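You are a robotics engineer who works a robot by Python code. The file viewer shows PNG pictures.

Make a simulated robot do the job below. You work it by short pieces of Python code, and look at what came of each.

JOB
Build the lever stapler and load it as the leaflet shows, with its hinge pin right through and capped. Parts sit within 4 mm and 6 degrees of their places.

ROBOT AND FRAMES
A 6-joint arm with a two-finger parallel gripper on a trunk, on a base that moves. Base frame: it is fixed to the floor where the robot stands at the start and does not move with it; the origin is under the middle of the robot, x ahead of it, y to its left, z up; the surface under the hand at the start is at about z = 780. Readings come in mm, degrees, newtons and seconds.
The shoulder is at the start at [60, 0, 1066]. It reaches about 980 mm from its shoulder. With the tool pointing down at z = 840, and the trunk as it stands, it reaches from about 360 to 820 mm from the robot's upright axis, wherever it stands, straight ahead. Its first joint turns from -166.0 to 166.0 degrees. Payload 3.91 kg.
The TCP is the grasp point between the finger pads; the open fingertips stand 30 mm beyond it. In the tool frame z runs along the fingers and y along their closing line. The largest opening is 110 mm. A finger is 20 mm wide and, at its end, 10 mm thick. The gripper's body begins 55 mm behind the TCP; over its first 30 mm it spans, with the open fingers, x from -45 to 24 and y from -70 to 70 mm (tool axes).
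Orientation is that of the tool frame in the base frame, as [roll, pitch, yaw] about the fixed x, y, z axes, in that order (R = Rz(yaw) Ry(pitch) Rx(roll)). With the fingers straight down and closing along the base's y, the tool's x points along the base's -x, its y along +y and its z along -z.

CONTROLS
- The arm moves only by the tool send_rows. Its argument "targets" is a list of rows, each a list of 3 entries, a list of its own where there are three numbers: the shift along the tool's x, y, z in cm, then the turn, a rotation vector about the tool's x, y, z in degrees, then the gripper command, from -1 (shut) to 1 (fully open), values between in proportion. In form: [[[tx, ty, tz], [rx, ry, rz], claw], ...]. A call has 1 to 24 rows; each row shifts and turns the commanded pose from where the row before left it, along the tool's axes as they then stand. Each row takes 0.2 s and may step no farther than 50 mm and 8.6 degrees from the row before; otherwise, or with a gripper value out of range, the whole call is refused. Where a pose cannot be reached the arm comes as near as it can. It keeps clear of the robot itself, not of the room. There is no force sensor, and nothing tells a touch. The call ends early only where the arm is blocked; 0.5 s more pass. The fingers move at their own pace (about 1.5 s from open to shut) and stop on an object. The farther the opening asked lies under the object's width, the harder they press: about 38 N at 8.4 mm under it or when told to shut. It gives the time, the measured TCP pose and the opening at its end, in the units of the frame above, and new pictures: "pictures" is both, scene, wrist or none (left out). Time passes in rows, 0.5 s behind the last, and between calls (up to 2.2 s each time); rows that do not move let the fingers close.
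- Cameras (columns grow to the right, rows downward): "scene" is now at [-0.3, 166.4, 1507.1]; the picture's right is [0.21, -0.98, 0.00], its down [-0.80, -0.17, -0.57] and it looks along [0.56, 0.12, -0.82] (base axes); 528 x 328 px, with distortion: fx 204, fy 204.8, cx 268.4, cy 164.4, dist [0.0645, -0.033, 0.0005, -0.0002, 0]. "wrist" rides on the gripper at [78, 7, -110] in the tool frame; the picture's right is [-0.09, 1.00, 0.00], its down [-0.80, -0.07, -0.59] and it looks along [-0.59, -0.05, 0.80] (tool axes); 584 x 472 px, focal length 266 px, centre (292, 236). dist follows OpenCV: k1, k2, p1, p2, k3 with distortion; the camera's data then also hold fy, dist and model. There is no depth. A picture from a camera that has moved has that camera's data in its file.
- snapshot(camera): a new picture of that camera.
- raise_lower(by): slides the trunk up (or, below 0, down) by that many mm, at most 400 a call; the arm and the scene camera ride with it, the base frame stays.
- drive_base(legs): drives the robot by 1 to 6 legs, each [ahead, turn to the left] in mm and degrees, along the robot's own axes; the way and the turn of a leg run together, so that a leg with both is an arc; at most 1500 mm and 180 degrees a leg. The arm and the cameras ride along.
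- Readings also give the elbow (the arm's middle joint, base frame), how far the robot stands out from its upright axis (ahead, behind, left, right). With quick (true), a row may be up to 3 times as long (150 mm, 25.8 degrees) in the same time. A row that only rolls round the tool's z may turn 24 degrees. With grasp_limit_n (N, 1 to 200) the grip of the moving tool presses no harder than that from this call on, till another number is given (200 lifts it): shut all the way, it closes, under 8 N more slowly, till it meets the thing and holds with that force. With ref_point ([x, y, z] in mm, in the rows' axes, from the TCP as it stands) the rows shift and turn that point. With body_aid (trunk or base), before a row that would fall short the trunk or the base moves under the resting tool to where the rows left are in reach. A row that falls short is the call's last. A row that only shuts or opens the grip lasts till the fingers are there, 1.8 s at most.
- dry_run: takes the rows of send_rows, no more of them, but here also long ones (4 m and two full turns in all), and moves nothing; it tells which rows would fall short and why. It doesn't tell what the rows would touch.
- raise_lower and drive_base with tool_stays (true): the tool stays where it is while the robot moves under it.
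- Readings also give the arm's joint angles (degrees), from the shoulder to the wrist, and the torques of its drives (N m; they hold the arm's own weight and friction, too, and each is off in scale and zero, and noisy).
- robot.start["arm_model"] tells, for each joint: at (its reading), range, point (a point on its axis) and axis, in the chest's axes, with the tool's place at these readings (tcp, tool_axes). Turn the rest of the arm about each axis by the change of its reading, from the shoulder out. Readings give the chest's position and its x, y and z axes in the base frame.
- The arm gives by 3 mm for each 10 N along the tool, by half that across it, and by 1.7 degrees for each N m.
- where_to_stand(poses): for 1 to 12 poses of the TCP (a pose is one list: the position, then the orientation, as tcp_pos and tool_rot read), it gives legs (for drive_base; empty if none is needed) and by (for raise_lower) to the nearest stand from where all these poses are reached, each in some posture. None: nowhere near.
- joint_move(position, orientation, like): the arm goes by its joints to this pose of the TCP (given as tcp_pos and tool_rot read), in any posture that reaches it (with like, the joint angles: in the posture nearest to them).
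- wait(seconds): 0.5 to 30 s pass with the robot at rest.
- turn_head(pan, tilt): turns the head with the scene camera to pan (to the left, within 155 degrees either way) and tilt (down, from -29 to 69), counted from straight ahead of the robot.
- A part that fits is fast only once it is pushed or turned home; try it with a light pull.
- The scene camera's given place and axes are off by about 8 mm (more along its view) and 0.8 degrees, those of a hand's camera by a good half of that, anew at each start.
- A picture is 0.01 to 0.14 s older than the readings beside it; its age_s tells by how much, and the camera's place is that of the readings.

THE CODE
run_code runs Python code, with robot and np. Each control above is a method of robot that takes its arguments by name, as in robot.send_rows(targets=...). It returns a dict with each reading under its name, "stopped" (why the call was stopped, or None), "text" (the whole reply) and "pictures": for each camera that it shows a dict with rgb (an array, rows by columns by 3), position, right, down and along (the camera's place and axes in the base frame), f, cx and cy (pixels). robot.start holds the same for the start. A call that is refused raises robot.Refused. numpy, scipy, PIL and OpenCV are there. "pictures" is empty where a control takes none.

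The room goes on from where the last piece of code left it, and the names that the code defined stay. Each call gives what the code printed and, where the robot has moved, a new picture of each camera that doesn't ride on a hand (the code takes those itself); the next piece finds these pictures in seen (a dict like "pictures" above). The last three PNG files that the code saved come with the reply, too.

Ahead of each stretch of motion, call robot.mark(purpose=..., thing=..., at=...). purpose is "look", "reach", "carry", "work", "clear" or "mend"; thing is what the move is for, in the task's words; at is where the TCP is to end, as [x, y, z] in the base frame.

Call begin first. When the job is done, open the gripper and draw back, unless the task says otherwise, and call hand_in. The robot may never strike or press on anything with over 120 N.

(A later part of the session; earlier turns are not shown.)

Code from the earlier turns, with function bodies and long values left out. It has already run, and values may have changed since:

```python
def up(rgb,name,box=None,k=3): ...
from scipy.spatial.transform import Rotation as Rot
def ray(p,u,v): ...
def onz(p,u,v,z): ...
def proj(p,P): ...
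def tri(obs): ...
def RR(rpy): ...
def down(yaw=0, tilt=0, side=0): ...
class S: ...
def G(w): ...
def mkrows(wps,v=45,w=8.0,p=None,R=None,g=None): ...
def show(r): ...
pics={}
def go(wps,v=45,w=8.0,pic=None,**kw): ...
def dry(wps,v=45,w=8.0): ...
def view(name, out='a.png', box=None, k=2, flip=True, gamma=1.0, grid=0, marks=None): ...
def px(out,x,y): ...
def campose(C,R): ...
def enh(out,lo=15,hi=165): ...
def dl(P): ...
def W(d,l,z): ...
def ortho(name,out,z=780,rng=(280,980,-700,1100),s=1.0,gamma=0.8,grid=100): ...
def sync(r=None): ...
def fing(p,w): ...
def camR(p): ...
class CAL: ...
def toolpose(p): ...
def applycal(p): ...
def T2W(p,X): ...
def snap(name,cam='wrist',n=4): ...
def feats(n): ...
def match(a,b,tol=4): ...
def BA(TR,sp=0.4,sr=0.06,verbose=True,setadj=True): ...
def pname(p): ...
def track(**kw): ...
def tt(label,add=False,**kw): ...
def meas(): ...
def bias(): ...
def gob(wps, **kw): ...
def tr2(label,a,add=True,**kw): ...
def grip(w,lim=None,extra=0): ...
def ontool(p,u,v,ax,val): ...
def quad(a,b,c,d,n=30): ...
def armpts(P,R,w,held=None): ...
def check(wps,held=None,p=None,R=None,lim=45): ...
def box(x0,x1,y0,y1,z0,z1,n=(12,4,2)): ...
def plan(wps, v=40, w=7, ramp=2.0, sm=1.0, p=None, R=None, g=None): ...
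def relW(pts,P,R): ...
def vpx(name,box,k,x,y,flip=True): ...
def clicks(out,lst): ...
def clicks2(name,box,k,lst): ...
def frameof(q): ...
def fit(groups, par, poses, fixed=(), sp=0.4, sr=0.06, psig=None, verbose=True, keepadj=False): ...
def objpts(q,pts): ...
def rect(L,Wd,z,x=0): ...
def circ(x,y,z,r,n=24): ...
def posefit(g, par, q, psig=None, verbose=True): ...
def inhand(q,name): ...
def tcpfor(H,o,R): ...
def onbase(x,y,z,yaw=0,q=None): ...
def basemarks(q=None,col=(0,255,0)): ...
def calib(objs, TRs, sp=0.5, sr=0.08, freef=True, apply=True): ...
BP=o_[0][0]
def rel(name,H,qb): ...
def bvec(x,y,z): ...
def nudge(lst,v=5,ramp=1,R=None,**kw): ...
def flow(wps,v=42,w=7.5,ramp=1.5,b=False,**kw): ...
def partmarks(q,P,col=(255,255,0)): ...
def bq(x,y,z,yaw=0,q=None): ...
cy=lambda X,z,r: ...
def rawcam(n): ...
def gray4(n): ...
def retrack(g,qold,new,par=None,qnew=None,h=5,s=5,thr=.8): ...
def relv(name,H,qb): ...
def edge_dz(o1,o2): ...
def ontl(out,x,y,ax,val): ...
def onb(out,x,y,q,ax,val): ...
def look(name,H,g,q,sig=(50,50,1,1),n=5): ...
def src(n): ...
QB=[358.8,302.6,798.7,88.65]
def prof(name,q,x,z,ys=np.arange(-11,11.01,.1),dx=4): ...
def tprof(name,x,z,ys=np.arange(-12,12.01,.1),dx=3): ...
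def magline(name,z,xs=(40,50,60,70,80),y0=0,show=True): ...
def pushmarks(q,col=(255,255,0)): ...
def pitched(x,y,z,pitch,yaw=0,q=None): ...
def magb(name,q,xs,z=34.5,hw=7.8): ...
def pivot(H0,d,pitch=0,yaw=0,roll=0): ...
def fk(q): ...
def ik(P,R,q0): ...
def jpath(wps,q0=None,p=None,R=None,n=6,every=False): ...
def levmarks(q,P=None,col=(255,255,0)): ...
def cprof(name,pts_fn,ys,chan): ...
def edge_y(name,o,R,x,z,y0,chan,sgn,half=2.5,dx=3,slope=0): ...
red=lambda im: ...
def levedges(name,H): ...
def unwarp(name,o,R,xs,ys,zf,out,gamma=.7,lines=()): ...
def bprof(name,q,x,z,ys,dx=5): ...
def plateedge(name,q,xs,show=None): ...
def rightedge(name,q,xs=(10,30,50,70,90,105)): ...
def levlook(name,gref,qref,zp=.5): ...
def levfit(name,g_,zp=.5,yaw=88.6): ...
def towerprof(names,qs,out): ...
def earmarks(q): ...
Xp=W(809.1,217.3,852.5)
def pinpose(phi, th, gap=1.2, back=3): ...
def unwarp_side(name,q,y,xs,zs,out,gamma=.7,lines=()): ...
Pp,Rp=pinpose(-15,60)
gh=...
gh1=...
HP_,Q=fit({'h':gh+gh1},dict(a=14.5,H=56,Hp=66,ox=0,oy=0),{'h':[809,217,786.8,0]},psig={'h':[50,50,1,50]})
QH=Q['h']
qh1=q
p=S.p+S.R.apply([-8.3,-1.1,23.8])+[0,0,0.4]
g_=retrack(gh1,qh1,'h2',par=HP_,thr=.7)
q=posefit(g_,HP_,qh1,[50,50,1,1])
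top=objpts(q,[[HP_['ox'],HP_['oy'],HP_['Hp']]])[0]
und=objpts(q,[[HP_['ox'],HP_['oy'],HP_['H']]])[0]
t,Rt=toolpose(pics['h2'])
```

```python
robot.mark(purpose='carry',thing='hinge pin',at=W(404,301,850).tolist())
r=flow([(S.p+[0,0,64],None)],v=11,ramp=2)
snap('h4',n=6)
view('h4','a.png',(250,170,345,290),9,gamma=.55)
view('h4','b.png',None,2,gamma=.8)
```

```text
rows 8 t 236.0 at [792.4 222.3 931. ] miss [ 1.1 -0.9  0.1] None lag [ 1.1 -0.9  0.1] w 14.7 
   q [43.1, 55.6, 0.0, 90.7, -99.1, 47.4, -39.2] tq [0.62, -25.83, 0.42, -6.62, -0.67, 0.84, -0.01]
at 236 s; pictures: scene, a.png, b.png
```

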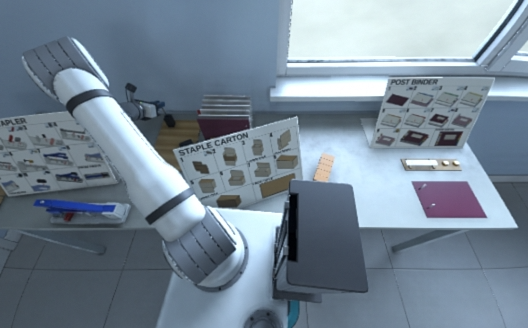

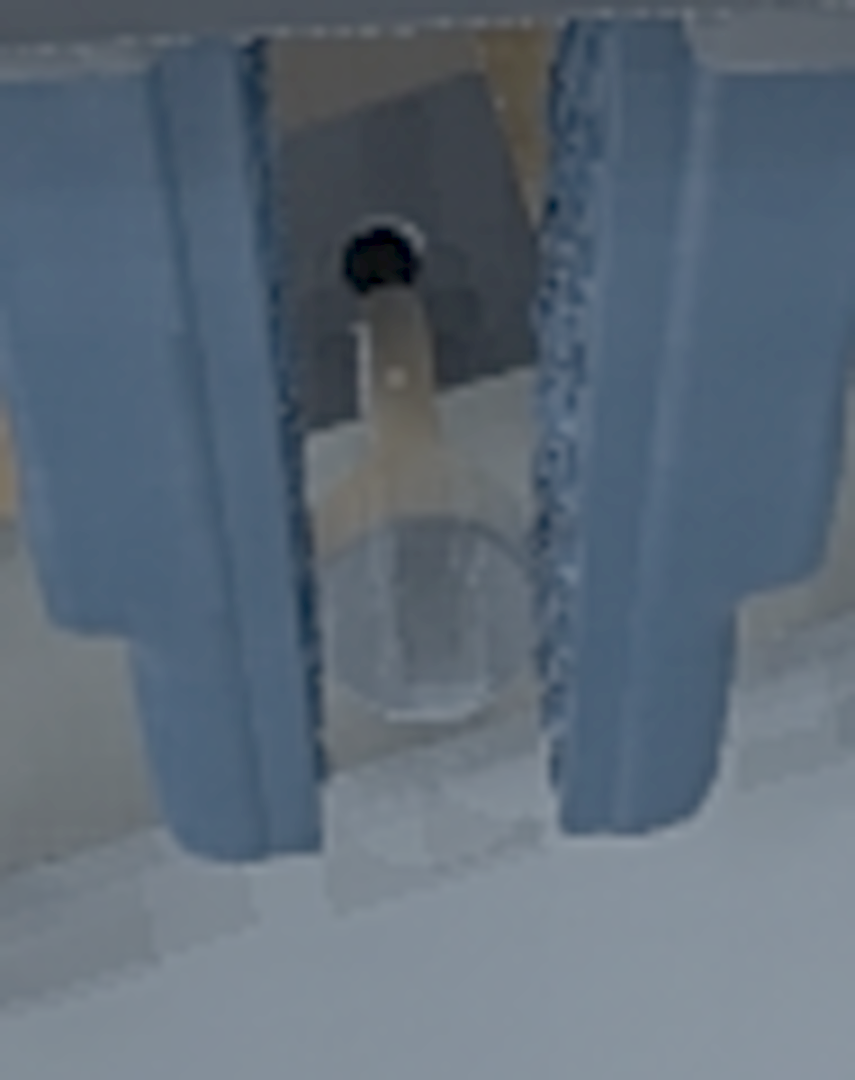

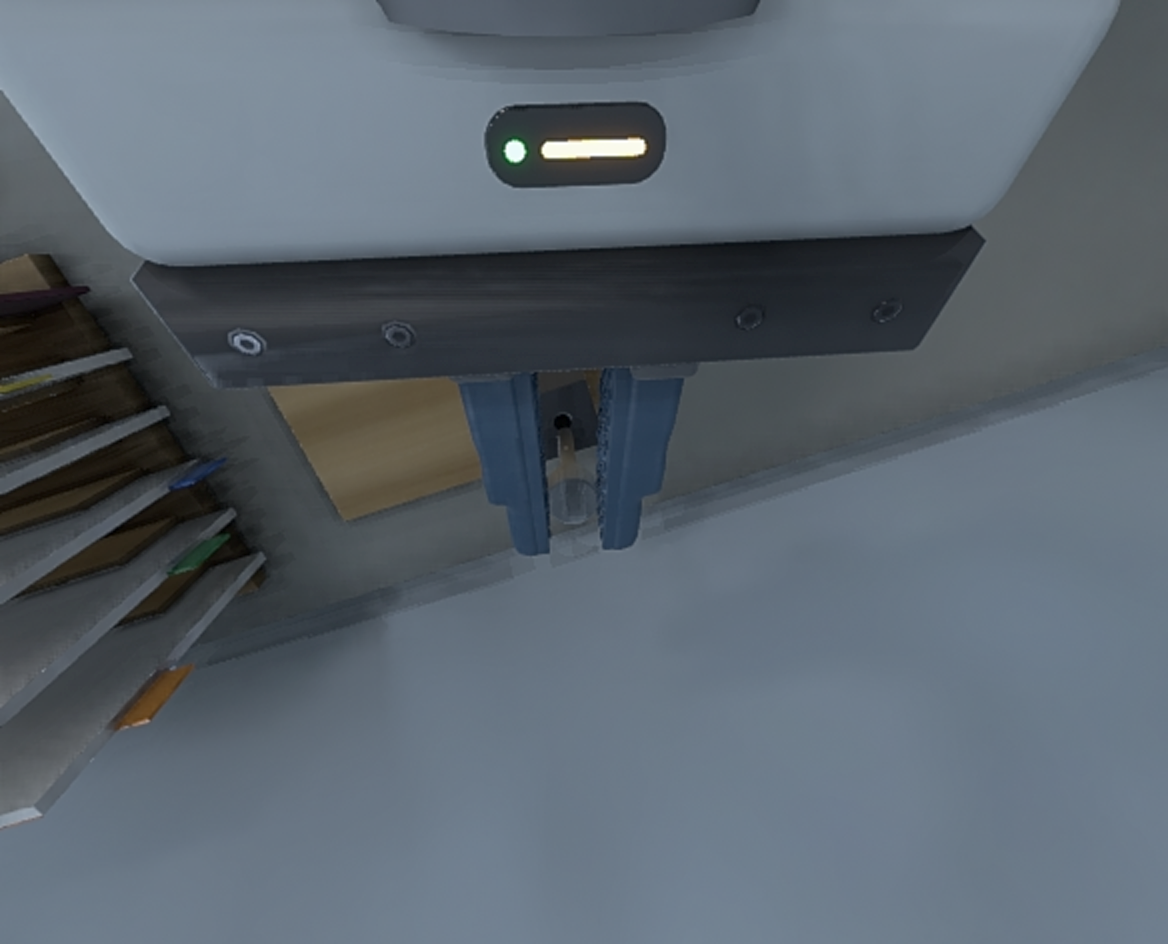

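```python
ax=np.array([-np.sin(np.radians(60.1)),0,np.cos(np.radians(60.1))])
t,Rt=toolpose(pics['h3']); ax=Rt.inv().apply([0,0,-1]); print(ax)
o,d=ray(rawcam('h3'),*px('a.png',435,617)[1:]); o=Rt.inv().apply(o-t); d=Rt.inv().apply(d)
top0=np.array([-13.0,0,28.1])-10.2*ax
s=((top0-o)@ax)/(d@ax); topT=o+s*d; print('head top in tool',topT)
UND=topT+10.2*ax; AX=ax.copy(); print(UND)
def ring(c,a,r,n=24):
    u=np.cross(a,[0,1,0]); u/=np.linalg.norm(u); v=np.cross(a,u); return np.array([c+r*(np.cos(x)*u+np.sin(x)*v) for x in np.linspace(0,2*np.pi,n+1)])
def pinmarks(name,L=50):
    t,Rt=toolpose(pics[name]); return [(t+Rt.apply(ring(UND+s*AX,AX,r_)),c,'l') for s,r_,c in [(-10.2,8,(255,255,0)),(0,8,(255,255,0)),(L,3,(0,255,0))]]
view('h4','a.png',(275,205,320,275),15,gamma=.55,marks=pinmarks('h4'))
view('h4','b.png',(275,205,320,275),15,gamma=.55); enh('b.png',60,170)
view('L2','c.png',(0,112,152,240),7,gamma=.7)
```

```text
[-0.9  0.   0.5]
head top in tool [-4.2 -0.5 23. ]
[-13.   -0.5  28.1]
at 236 s; pictures: a.png, b.png, c.png
```

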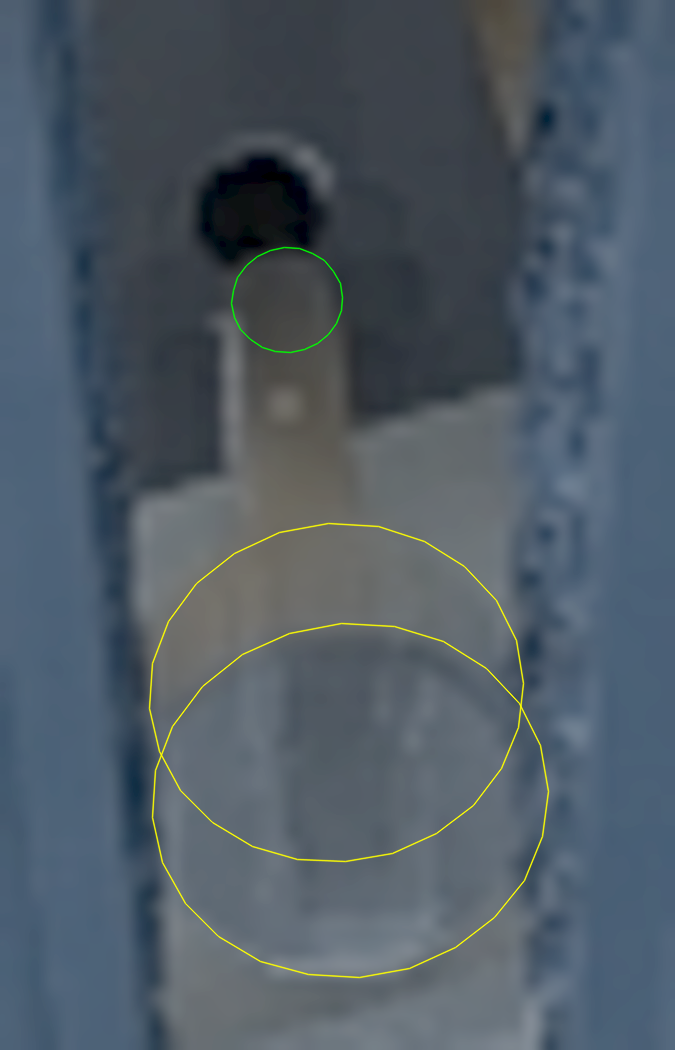

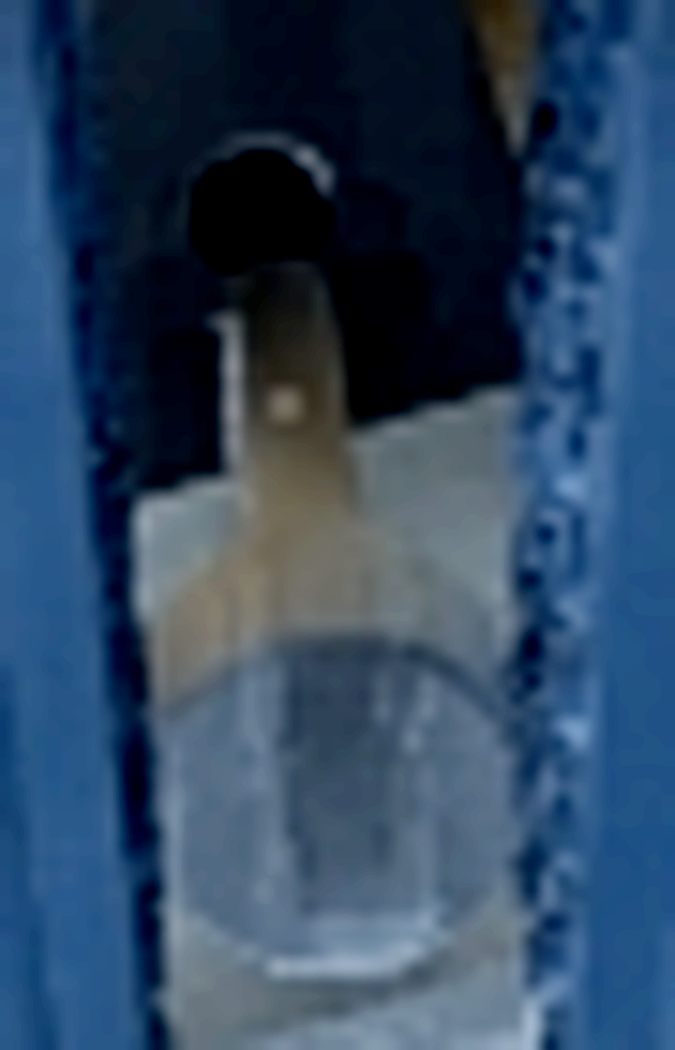

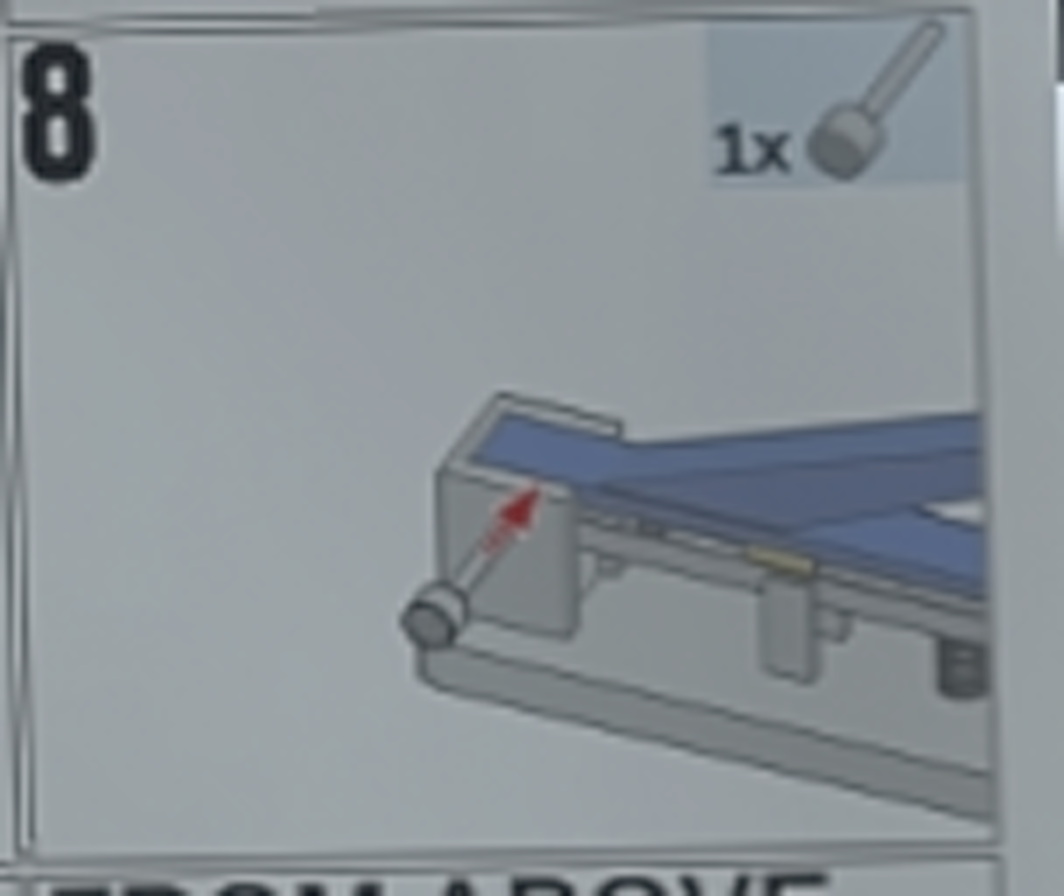

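```python
UND=np.array([-13.0,-0.15,28.1]); AX=np.array([ax[0],0,ax[2]]); AX/=np.linalg.norm(AX); LPIN=51
Rb=frameof(QB)[1]
Ri0=down(19+180+QB[3]-90,29.9)
Ri=Rot.align_vectors([Rb.apply([0,1,0]),Ri0.apply([0,1,0])],[AX,[0,1,0]])[0]; print(np.degrees((Ri*Ri0.inv()).as_rotvec()),Rb.inv().apply(Ri.apply([0,1,0])))
def pinP(gap,x=0,z=33.5): return onbase(x,-21.04-gap-LPIN,z)[0]-Ri.apply(UND)
Pi=pinP(9,z=32.5); print(dl(Pi))
heldP=np.array([UND+s*AX for s in np.linspace(-10,52,8)])
wps=[(W(740,226,945),down(186,-50)),(W(610,255,935),down(195,-12)),(Pi+bvec(-6,-26,34),Ri*Rot.from_euler('y',0,degrees=True)),(Pi,Ri,None,12)]
jpath(wps); check(wps,held=heldP,lim=70); dry(wps)
```

```text
[ 0. -0.  0.] [-1.  0.  0.]
[465.1 299.9 849.1]
[41, 48, 0, 99, -90, 40, -46] 0.0
[40, 40, 0, 103, -18, 30, -116] 0.0
[39, 52, 0, 93, 25, 59, -151] 0.0
[37, 55, 0, 95, 27, 55, -152] 0.0
clear: {('fore', 'leaf1'): (47, np.float64(4.0)), ('wrist', 'leaf1'): (49, np.float64(4.0)), ('cam', 'leaf1'): (60, np.float64(4.0)), ('body', 'leaf1'): (34, np.float64(3.9))} L 541 594
every row is in reach
at 236 s; pictures: scene
```

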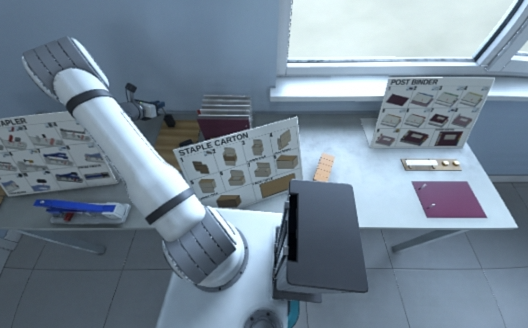

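```python
robot.mark(purpose='carry',thing='hinge pin',at=pinP(-LPIN).tolist())
r=flow(wps,v=30,w=6.5)
snap('h5',n=6)
view('h5','a.png',(220,170,380,290),7,gamma=.6,marks=basemarks(QB)+pinmarks('h5'))
view('h5','b.png',None,2,gamma=.8)
```

```text
rows 20 t 240.3 at [466.4 299.8 852.2] miss [ 1.3 -0.2  3.1] [ 0.1 -0.2 -0.3] lag [ 1.3 -0.2  3.1] w 14.7 
   q [37.5, 54.4, 0.0, 95.0, 27.6, 54.4, -152.2] tq [0.8, -24.37, 0.41, -5.33, 0.02, 0.4, -0.02]
at 240 s; pictures: scene, a.png, b.png
```

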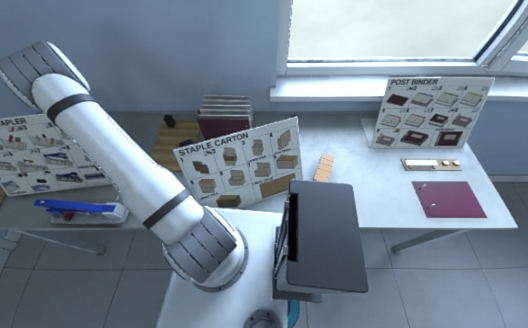

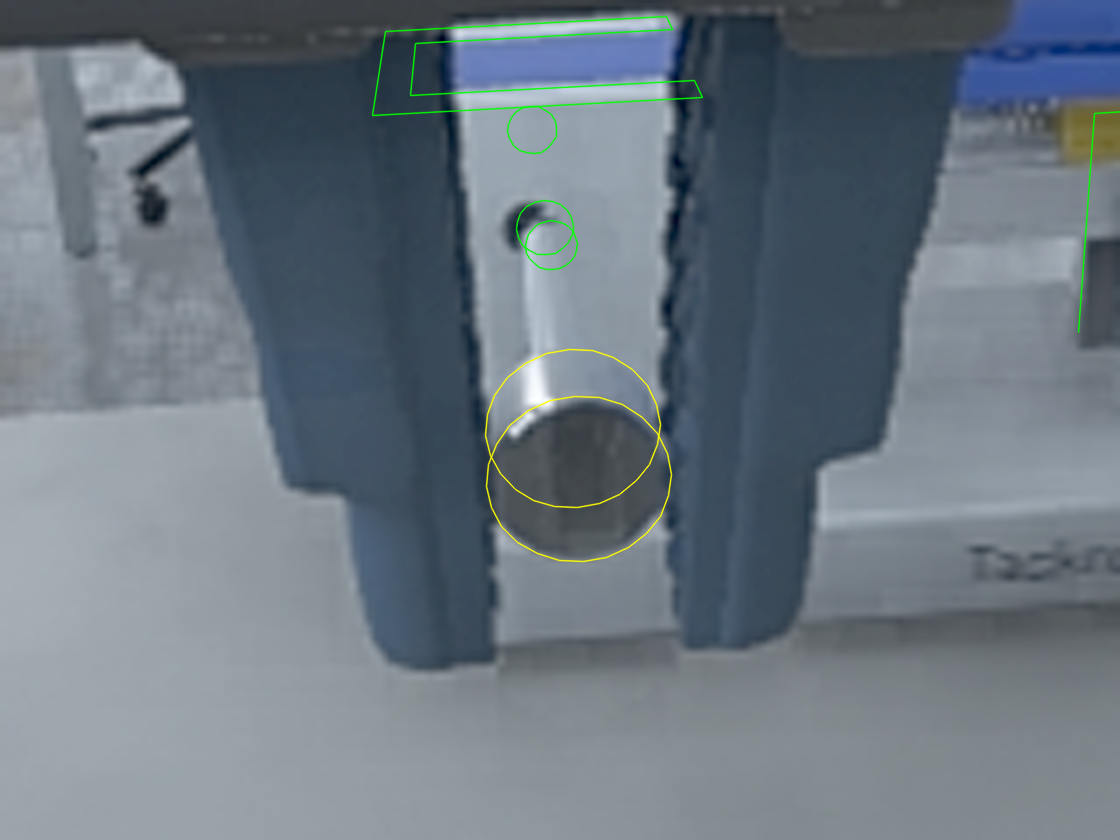

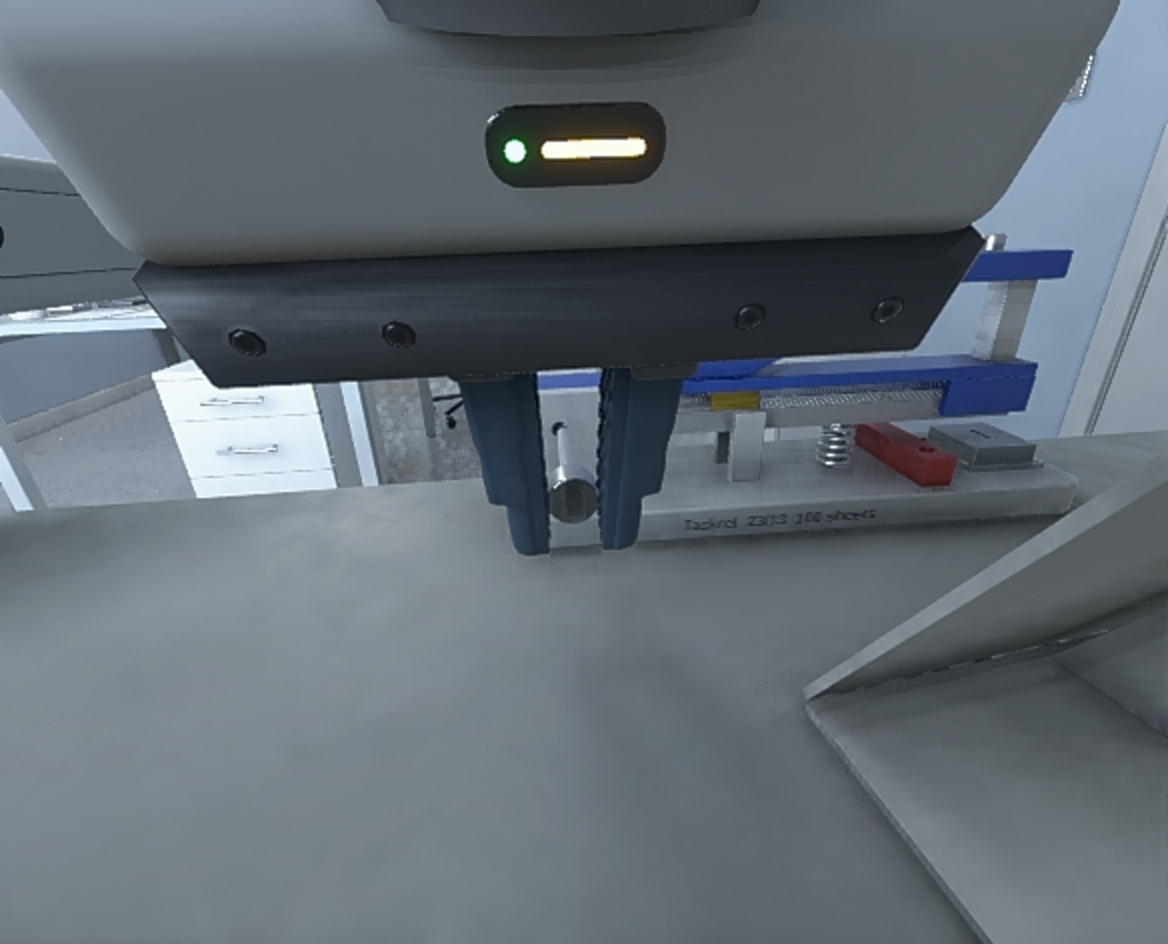

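```python
view('h5','a.png',(280,205,325,290),13,gamma=.8)
view('h5','b.png',(40,205,245,300),6,gamma=.7)
view('h5','c.png',(40,255,130,365),10,gamma=.7)
```

```text
at 240 s; pictures: a.png, b.png, c.png
```

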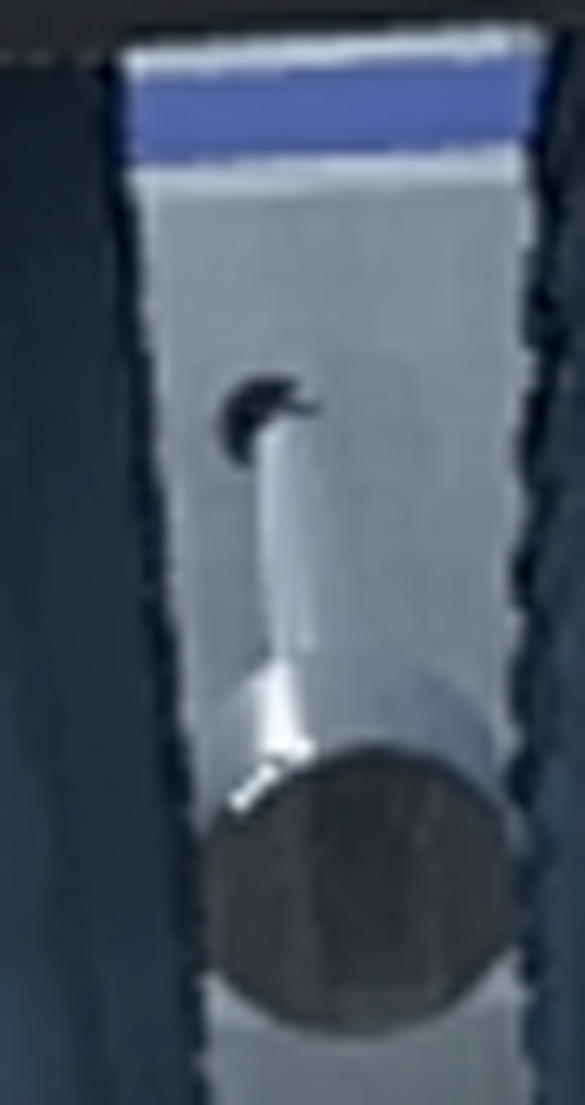

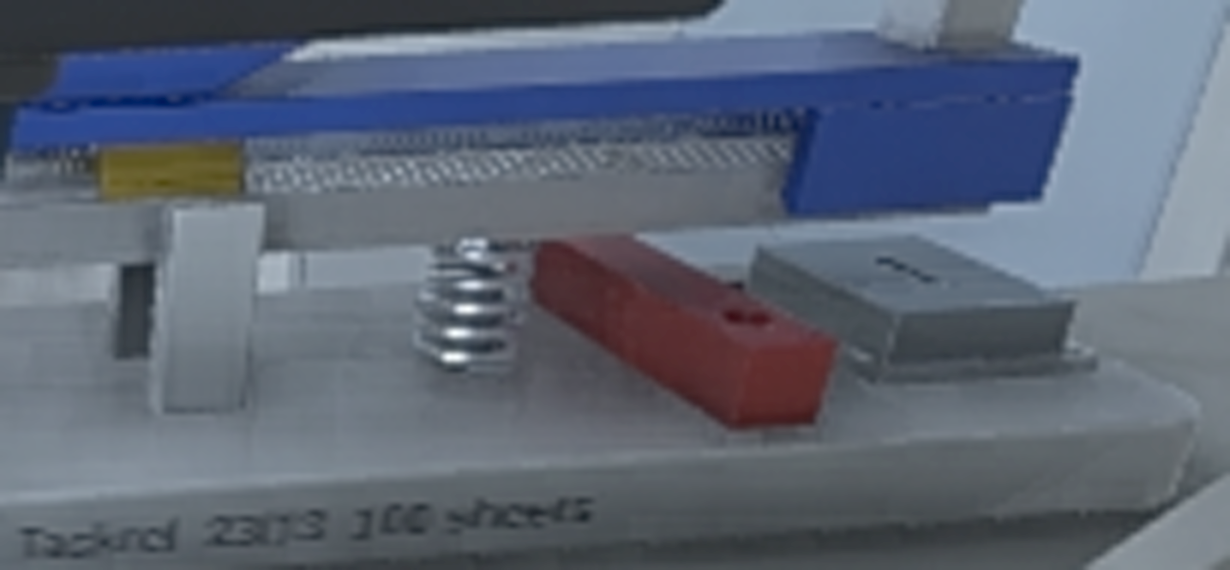

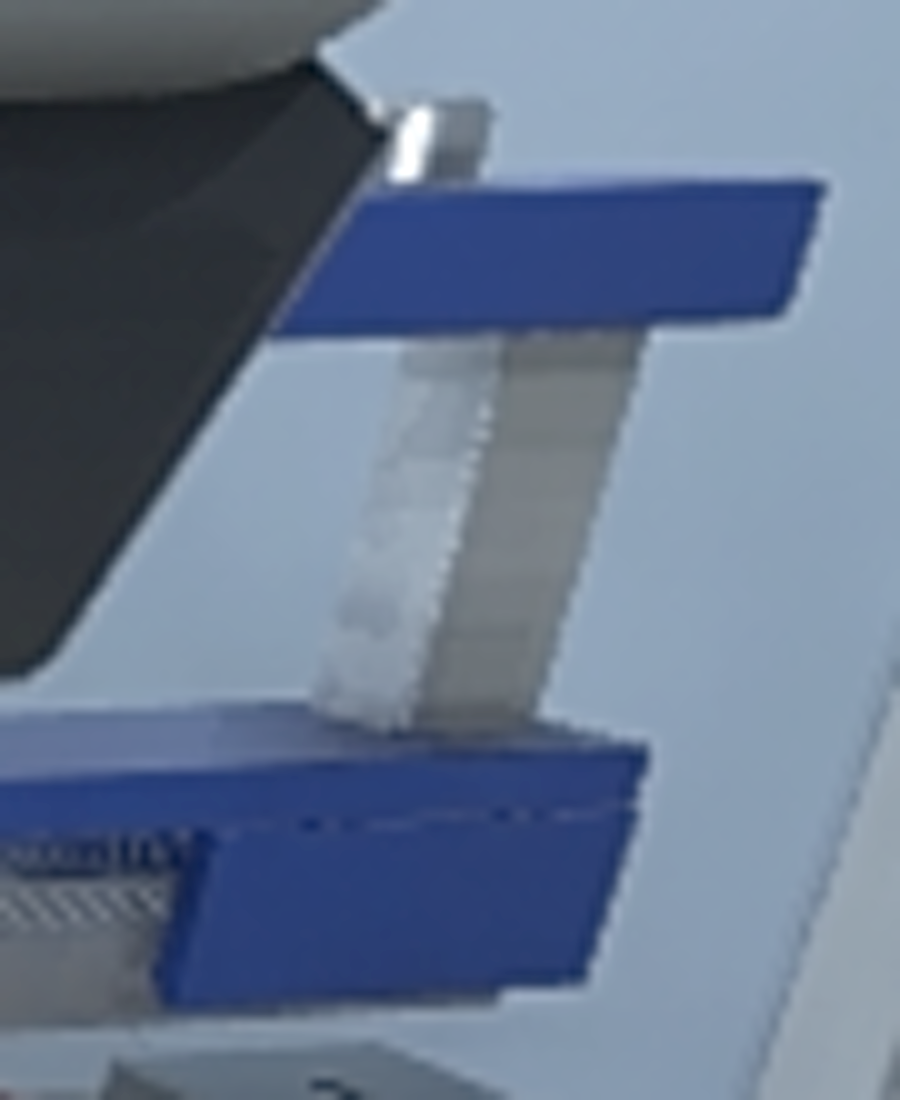

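```python
gh5=clicks('b.png',[('px0,-po,ph',174,208),('px1,-po,ph',264,203),('px0,-po,0',163,412),('px1,-po,0',245,408),('gx-6.8,-32.6,0',733,430),('gx+6.8,-32.6,0',815,425),('gx+6.8,-32.6,13.4',838,341),('gx,-21.95,13.4',744,316)])+clicks('a.png',[('0,-to,hz',273,425)]*3)
qh5=posefit(gh5,BP,QB,[50,50,2,1])
def pinrel(name,q):
    t,Rt=toolpose(pics[name]); o,R=frameof(q); u=R.inv().apply(t+Rt.apply(UND)-o); a=R.inv().apply(Rt.apply(AX))
    at=u+a*(-21.04-u[1])/a[1]
    print('under',np.round(u,2).tolist(),'tip',np.round(u+a*LPIN,2).tolist(),'at wall',np.round(at,2).tolist(),'yaw %.2f pitch %.2f'%(np.degrees(-a[0]),np.degrees(a[2]))); return u,a,at
u,a,at=pinrel('h5',qh5)
def holemarks(q,col=(255,0,0)): return [(objpts(q,[[3.4*np.cos(a),-21.04,33.52+3.4*np.sin(a)] for a in np.linspace(0,2*np.pi,25)]),col,'l'),(objpts(q,[[-19,-21.04,48.8],[19,-21.04,48.8]]),col,'l'),(objpts(q,[[-19,21.04,48.8],[19,21.04,48.8]]),col,'l')]
view('h5','a.png',(288,235,318,290),20,gamma=.9,marks=holemarks(qh5)+pinmarks('h5',48))
view('h5','b.png',(288,235,318,270),30,gamma=1); enh('b.png',30,190)
print('lever nose',onb('c.png',648,746,qh5,1,-12.9),'skirt bottom',onb('c.png',585,985,qh5,1,-12.9),onb('c.png',172,1010,qh5,1,-12.9),'mag nose',onb('c.png',500,1005,qh5,1,-8.45),'handle',onb('c.png',828,182,qh5,1,-10.75),'peg top',onb('c.png',440,100,qh5,1,0),onb('c.png',493,105,qh5,1,0))
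```

```text
pose [359.67, 300.95, 798.9, 88.81] rms 0.27 []
under [1.46, -81.48, 35.29] tip [1.89, -30.48, 35.14] at wall [1.97, -21.04, 35.12] yaw -0.49 pitch -0.16
lever nose [217.06, -12.9, 48.64] skirt bottom [218.33, -12.9, 26.05] [177.78, -12.9, 26.07] mag nose [214.68, -8.45, 22.88] handle [219.38, -10.75, 95.56] peg top [191.85, 0.0, 102.82] [196.82, 0.0, 102.26]
at 240 s; pictures: a.png, b.png
```

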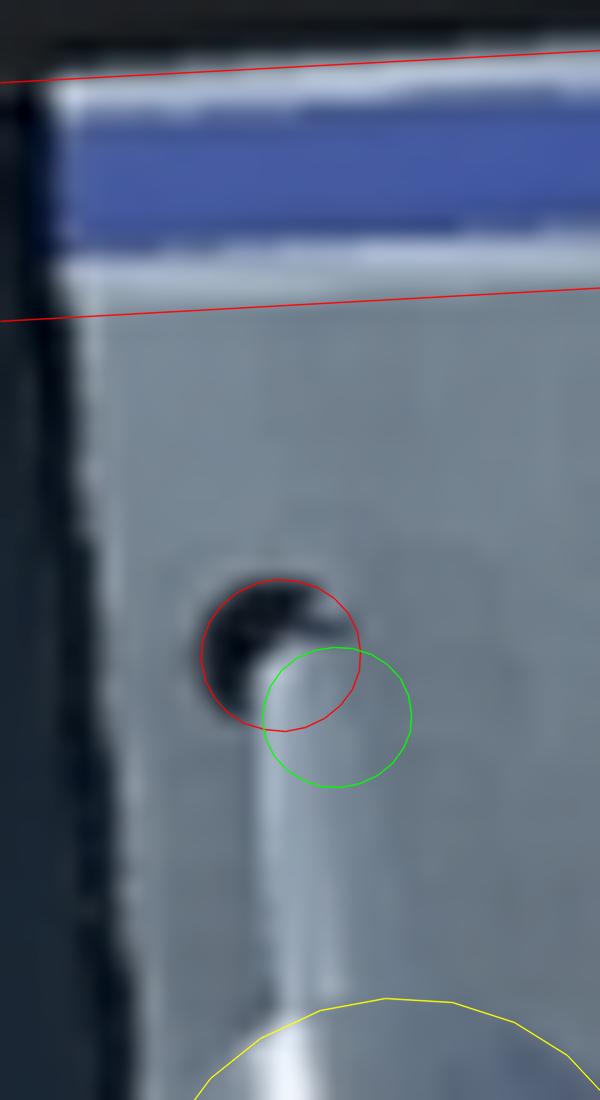

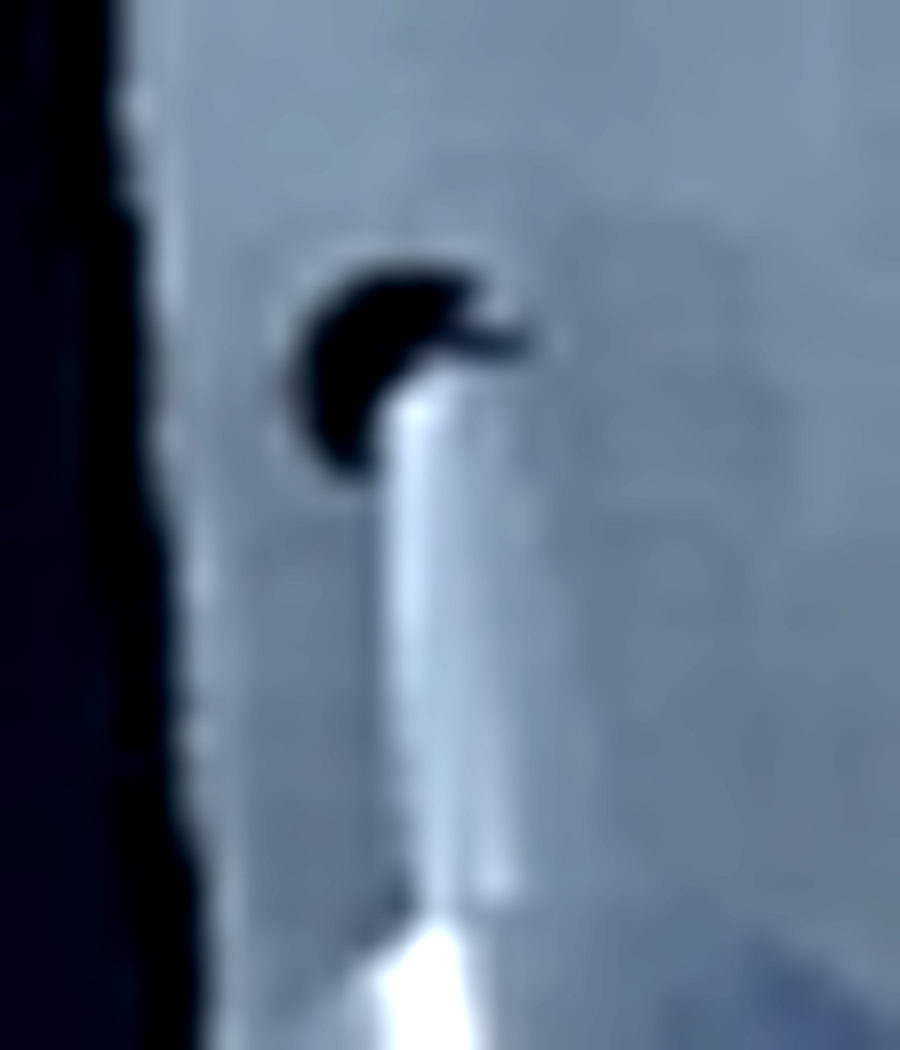

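```python
TIP=UND+LPIN*AX
p,Rn=pivot(TIP,(-1.6,5.5,-1.4),yaw=0.35)
r=flow([(p,Rn)],v=2.5,ramp=1)
def pinlook(name,g,q,out='a.png'):
    snap(name,n=6); g_=retrack([x for x in g if 'hz' not in x[3]],q,name,thr=.7); q_=posefit(g_,BP,q,[50,50,2,.3])
    u,a,at=pinrel(name,q_); view(name,out,(285,230,320,290),18,gamma=.9,marks=holemarks(q_)+pinmarks(name,48)); return g_,q_,u,a,at
g_,q_,u,a,at=pinlook('h6',gh5,qh5)
view('h6','b.png',(288,235,318,270),30,gamma=1); enh('b.png',30,190)
```

```text
rows 4 t 241.4 at [460.5 300.5 849.8] miss [0.9 1.5 2.1] [ 0.2 -0.1 -0.3] lag [0.9 1.5 2.1] w 14.7 
   q [36.9, 54.4, 0.0, 95.4, 27.8, 53.9, -152.4] tq [0.74, -23.74, 0.45, -5.25, 0.08, 0.41, -0.05]
tracked 7 of 8
pose [359.47, 301.19, 798.73, 88.87] rms 0.49 [('px0,-po,ph', [-1.1, 0.2])]
under [1.56, -75.75, 33.17] tip [1.71, -24.75, 33.1] at wall [1.72, -21.04, 33.1] yaw -0.17 pitch -0.08
at 241 s; pictures: scene, a.png, b.png
```

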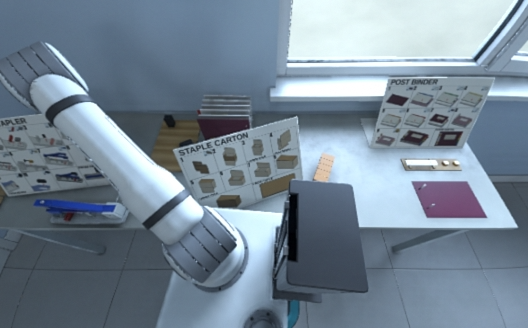

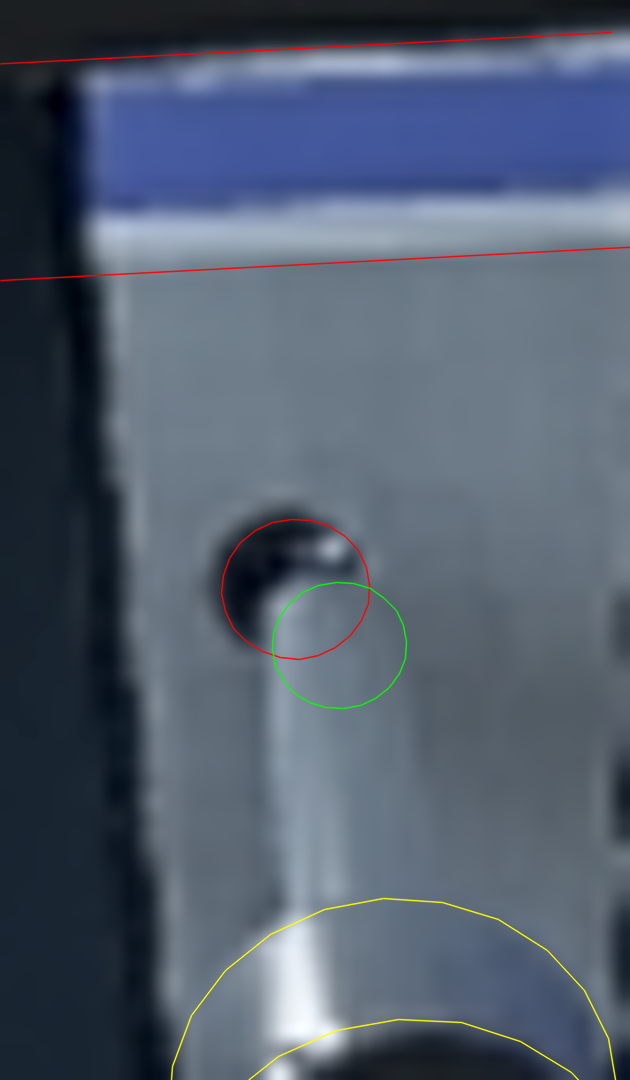

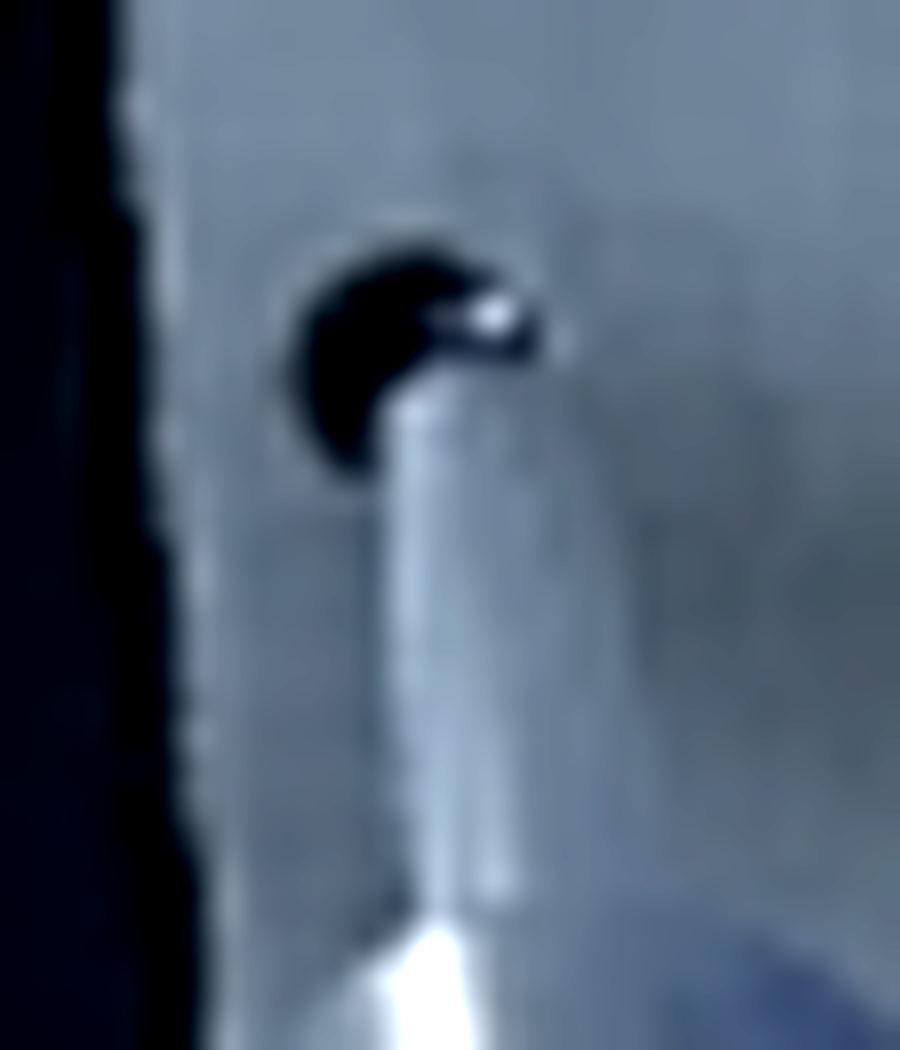

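```python
gh6=g_; qh6=q_
r=nudge([(-1.8,1,0.4)],v=1.2)
g_,q_,u,a,at=pinlook('h7',gh5,qh5)
view('h7','b.png',(288,235,318,270),30,gamma=1); enh('b.png',30,190)
```

```text
rows 3 t 242.2 at [459.2 299.5 847.9] miss [ 0.7  2.4 -0.2] None lag [ 0.7  2.4 -0.2] w 14.7 
   q [37.0, 54.3, 0.0, 95.8, 27.9, 53.6, -152.6] tq [1.2, -24.11, 0.55, -5.11, 0.09, 0.4, -0.02]
tracked 8 of 8
pose [359.32, 301.64, 797.85, 88.9] rms 0.47 [('px0,-po,ph', [-1.0, 0.3])]
under [0.1, -74.66, 32.05] tip [0.24, -23.66, 31.91] at wall [0.25, -21.04, 31.9] yaw -0.16 pitch -0.16
at 242 s; pictures: scene, a.png, b.png
```

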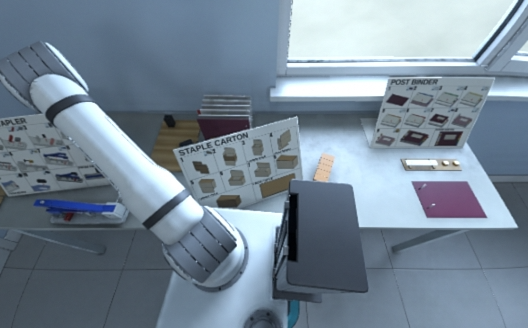

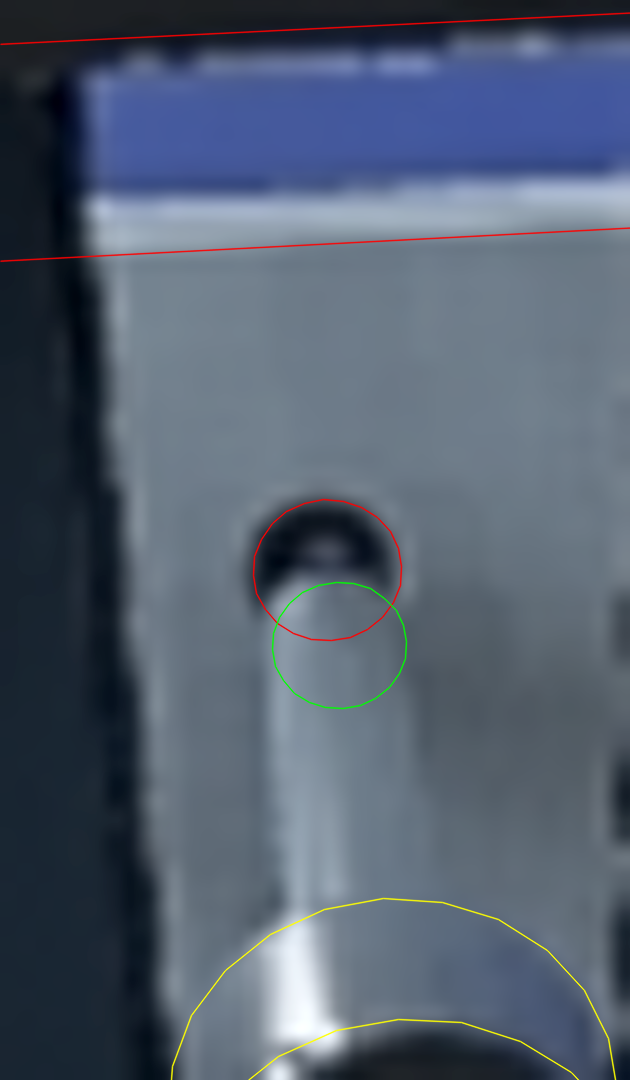

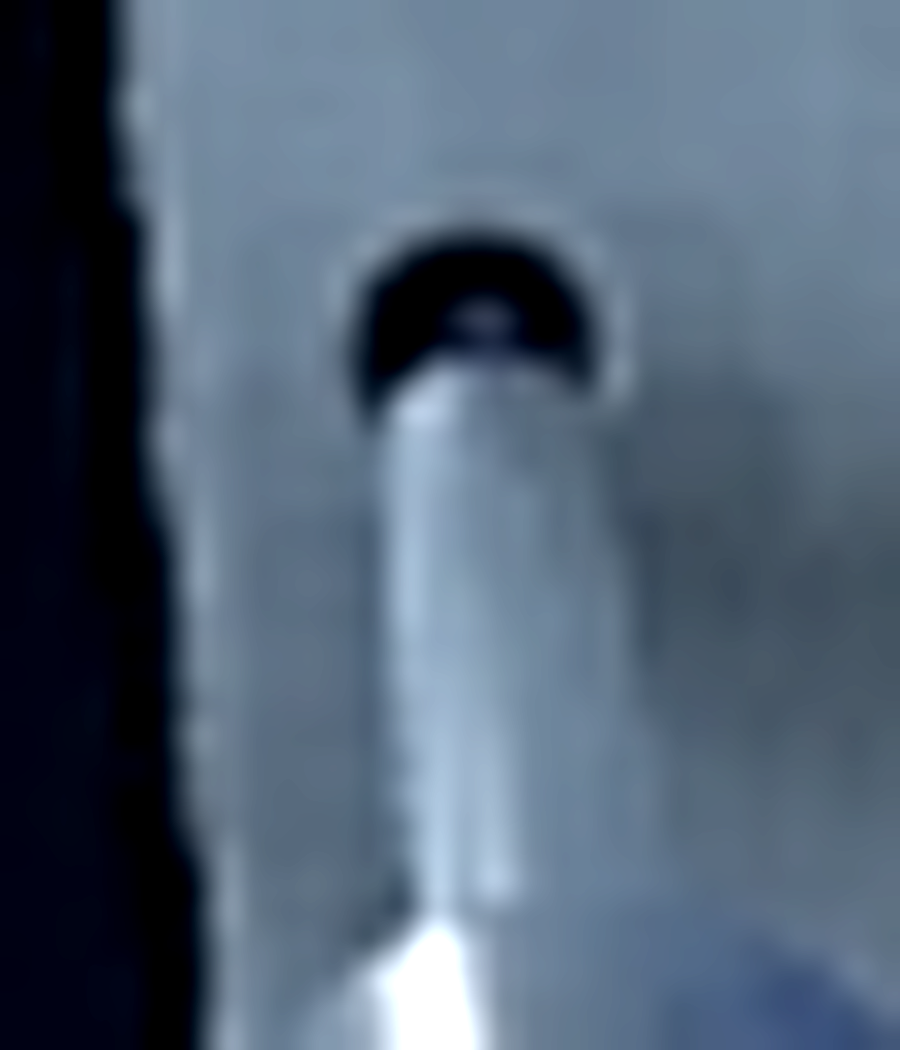

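```python
r=nudge([(-0.4,0.6,1.5)],v=1.0)
g_,q_,u,a,at=pinlook('h8',gh5,qh5)
view('h8','b.png',(288,235,318,270),30,gamma=1); enh('b.png',30,190)
```

```text
rows 3 t 242.9 at [459.4 298.3 851.6] miss [1.5 1.5 2. ] None lag [1.5 1.5 2. ] w 14.7 
   q [37.0, 54.0, 0.0, 96.2, 27.9, 53.6, -152.6] tq [0.63, -24.48, 0.47, -5.32, 0.03, 0.44, -0.01]
tracked 7 of 8
pose [359.94, 301.3, 799.58, 88.81] rms 0.56 [('px1,-po,0', [1.2, 0.3]), ('gx-6.8,-32.6,0', [1.0, 0.1])]
under [-0.74, -74.24, 34.1] tip [-0.74, -23.24, 34.1] at wall [-0.74, -21.04, 34.1] yaw 0.00 pitch -0.01
at 243 s; pictures: scene, a.png, b.png
```

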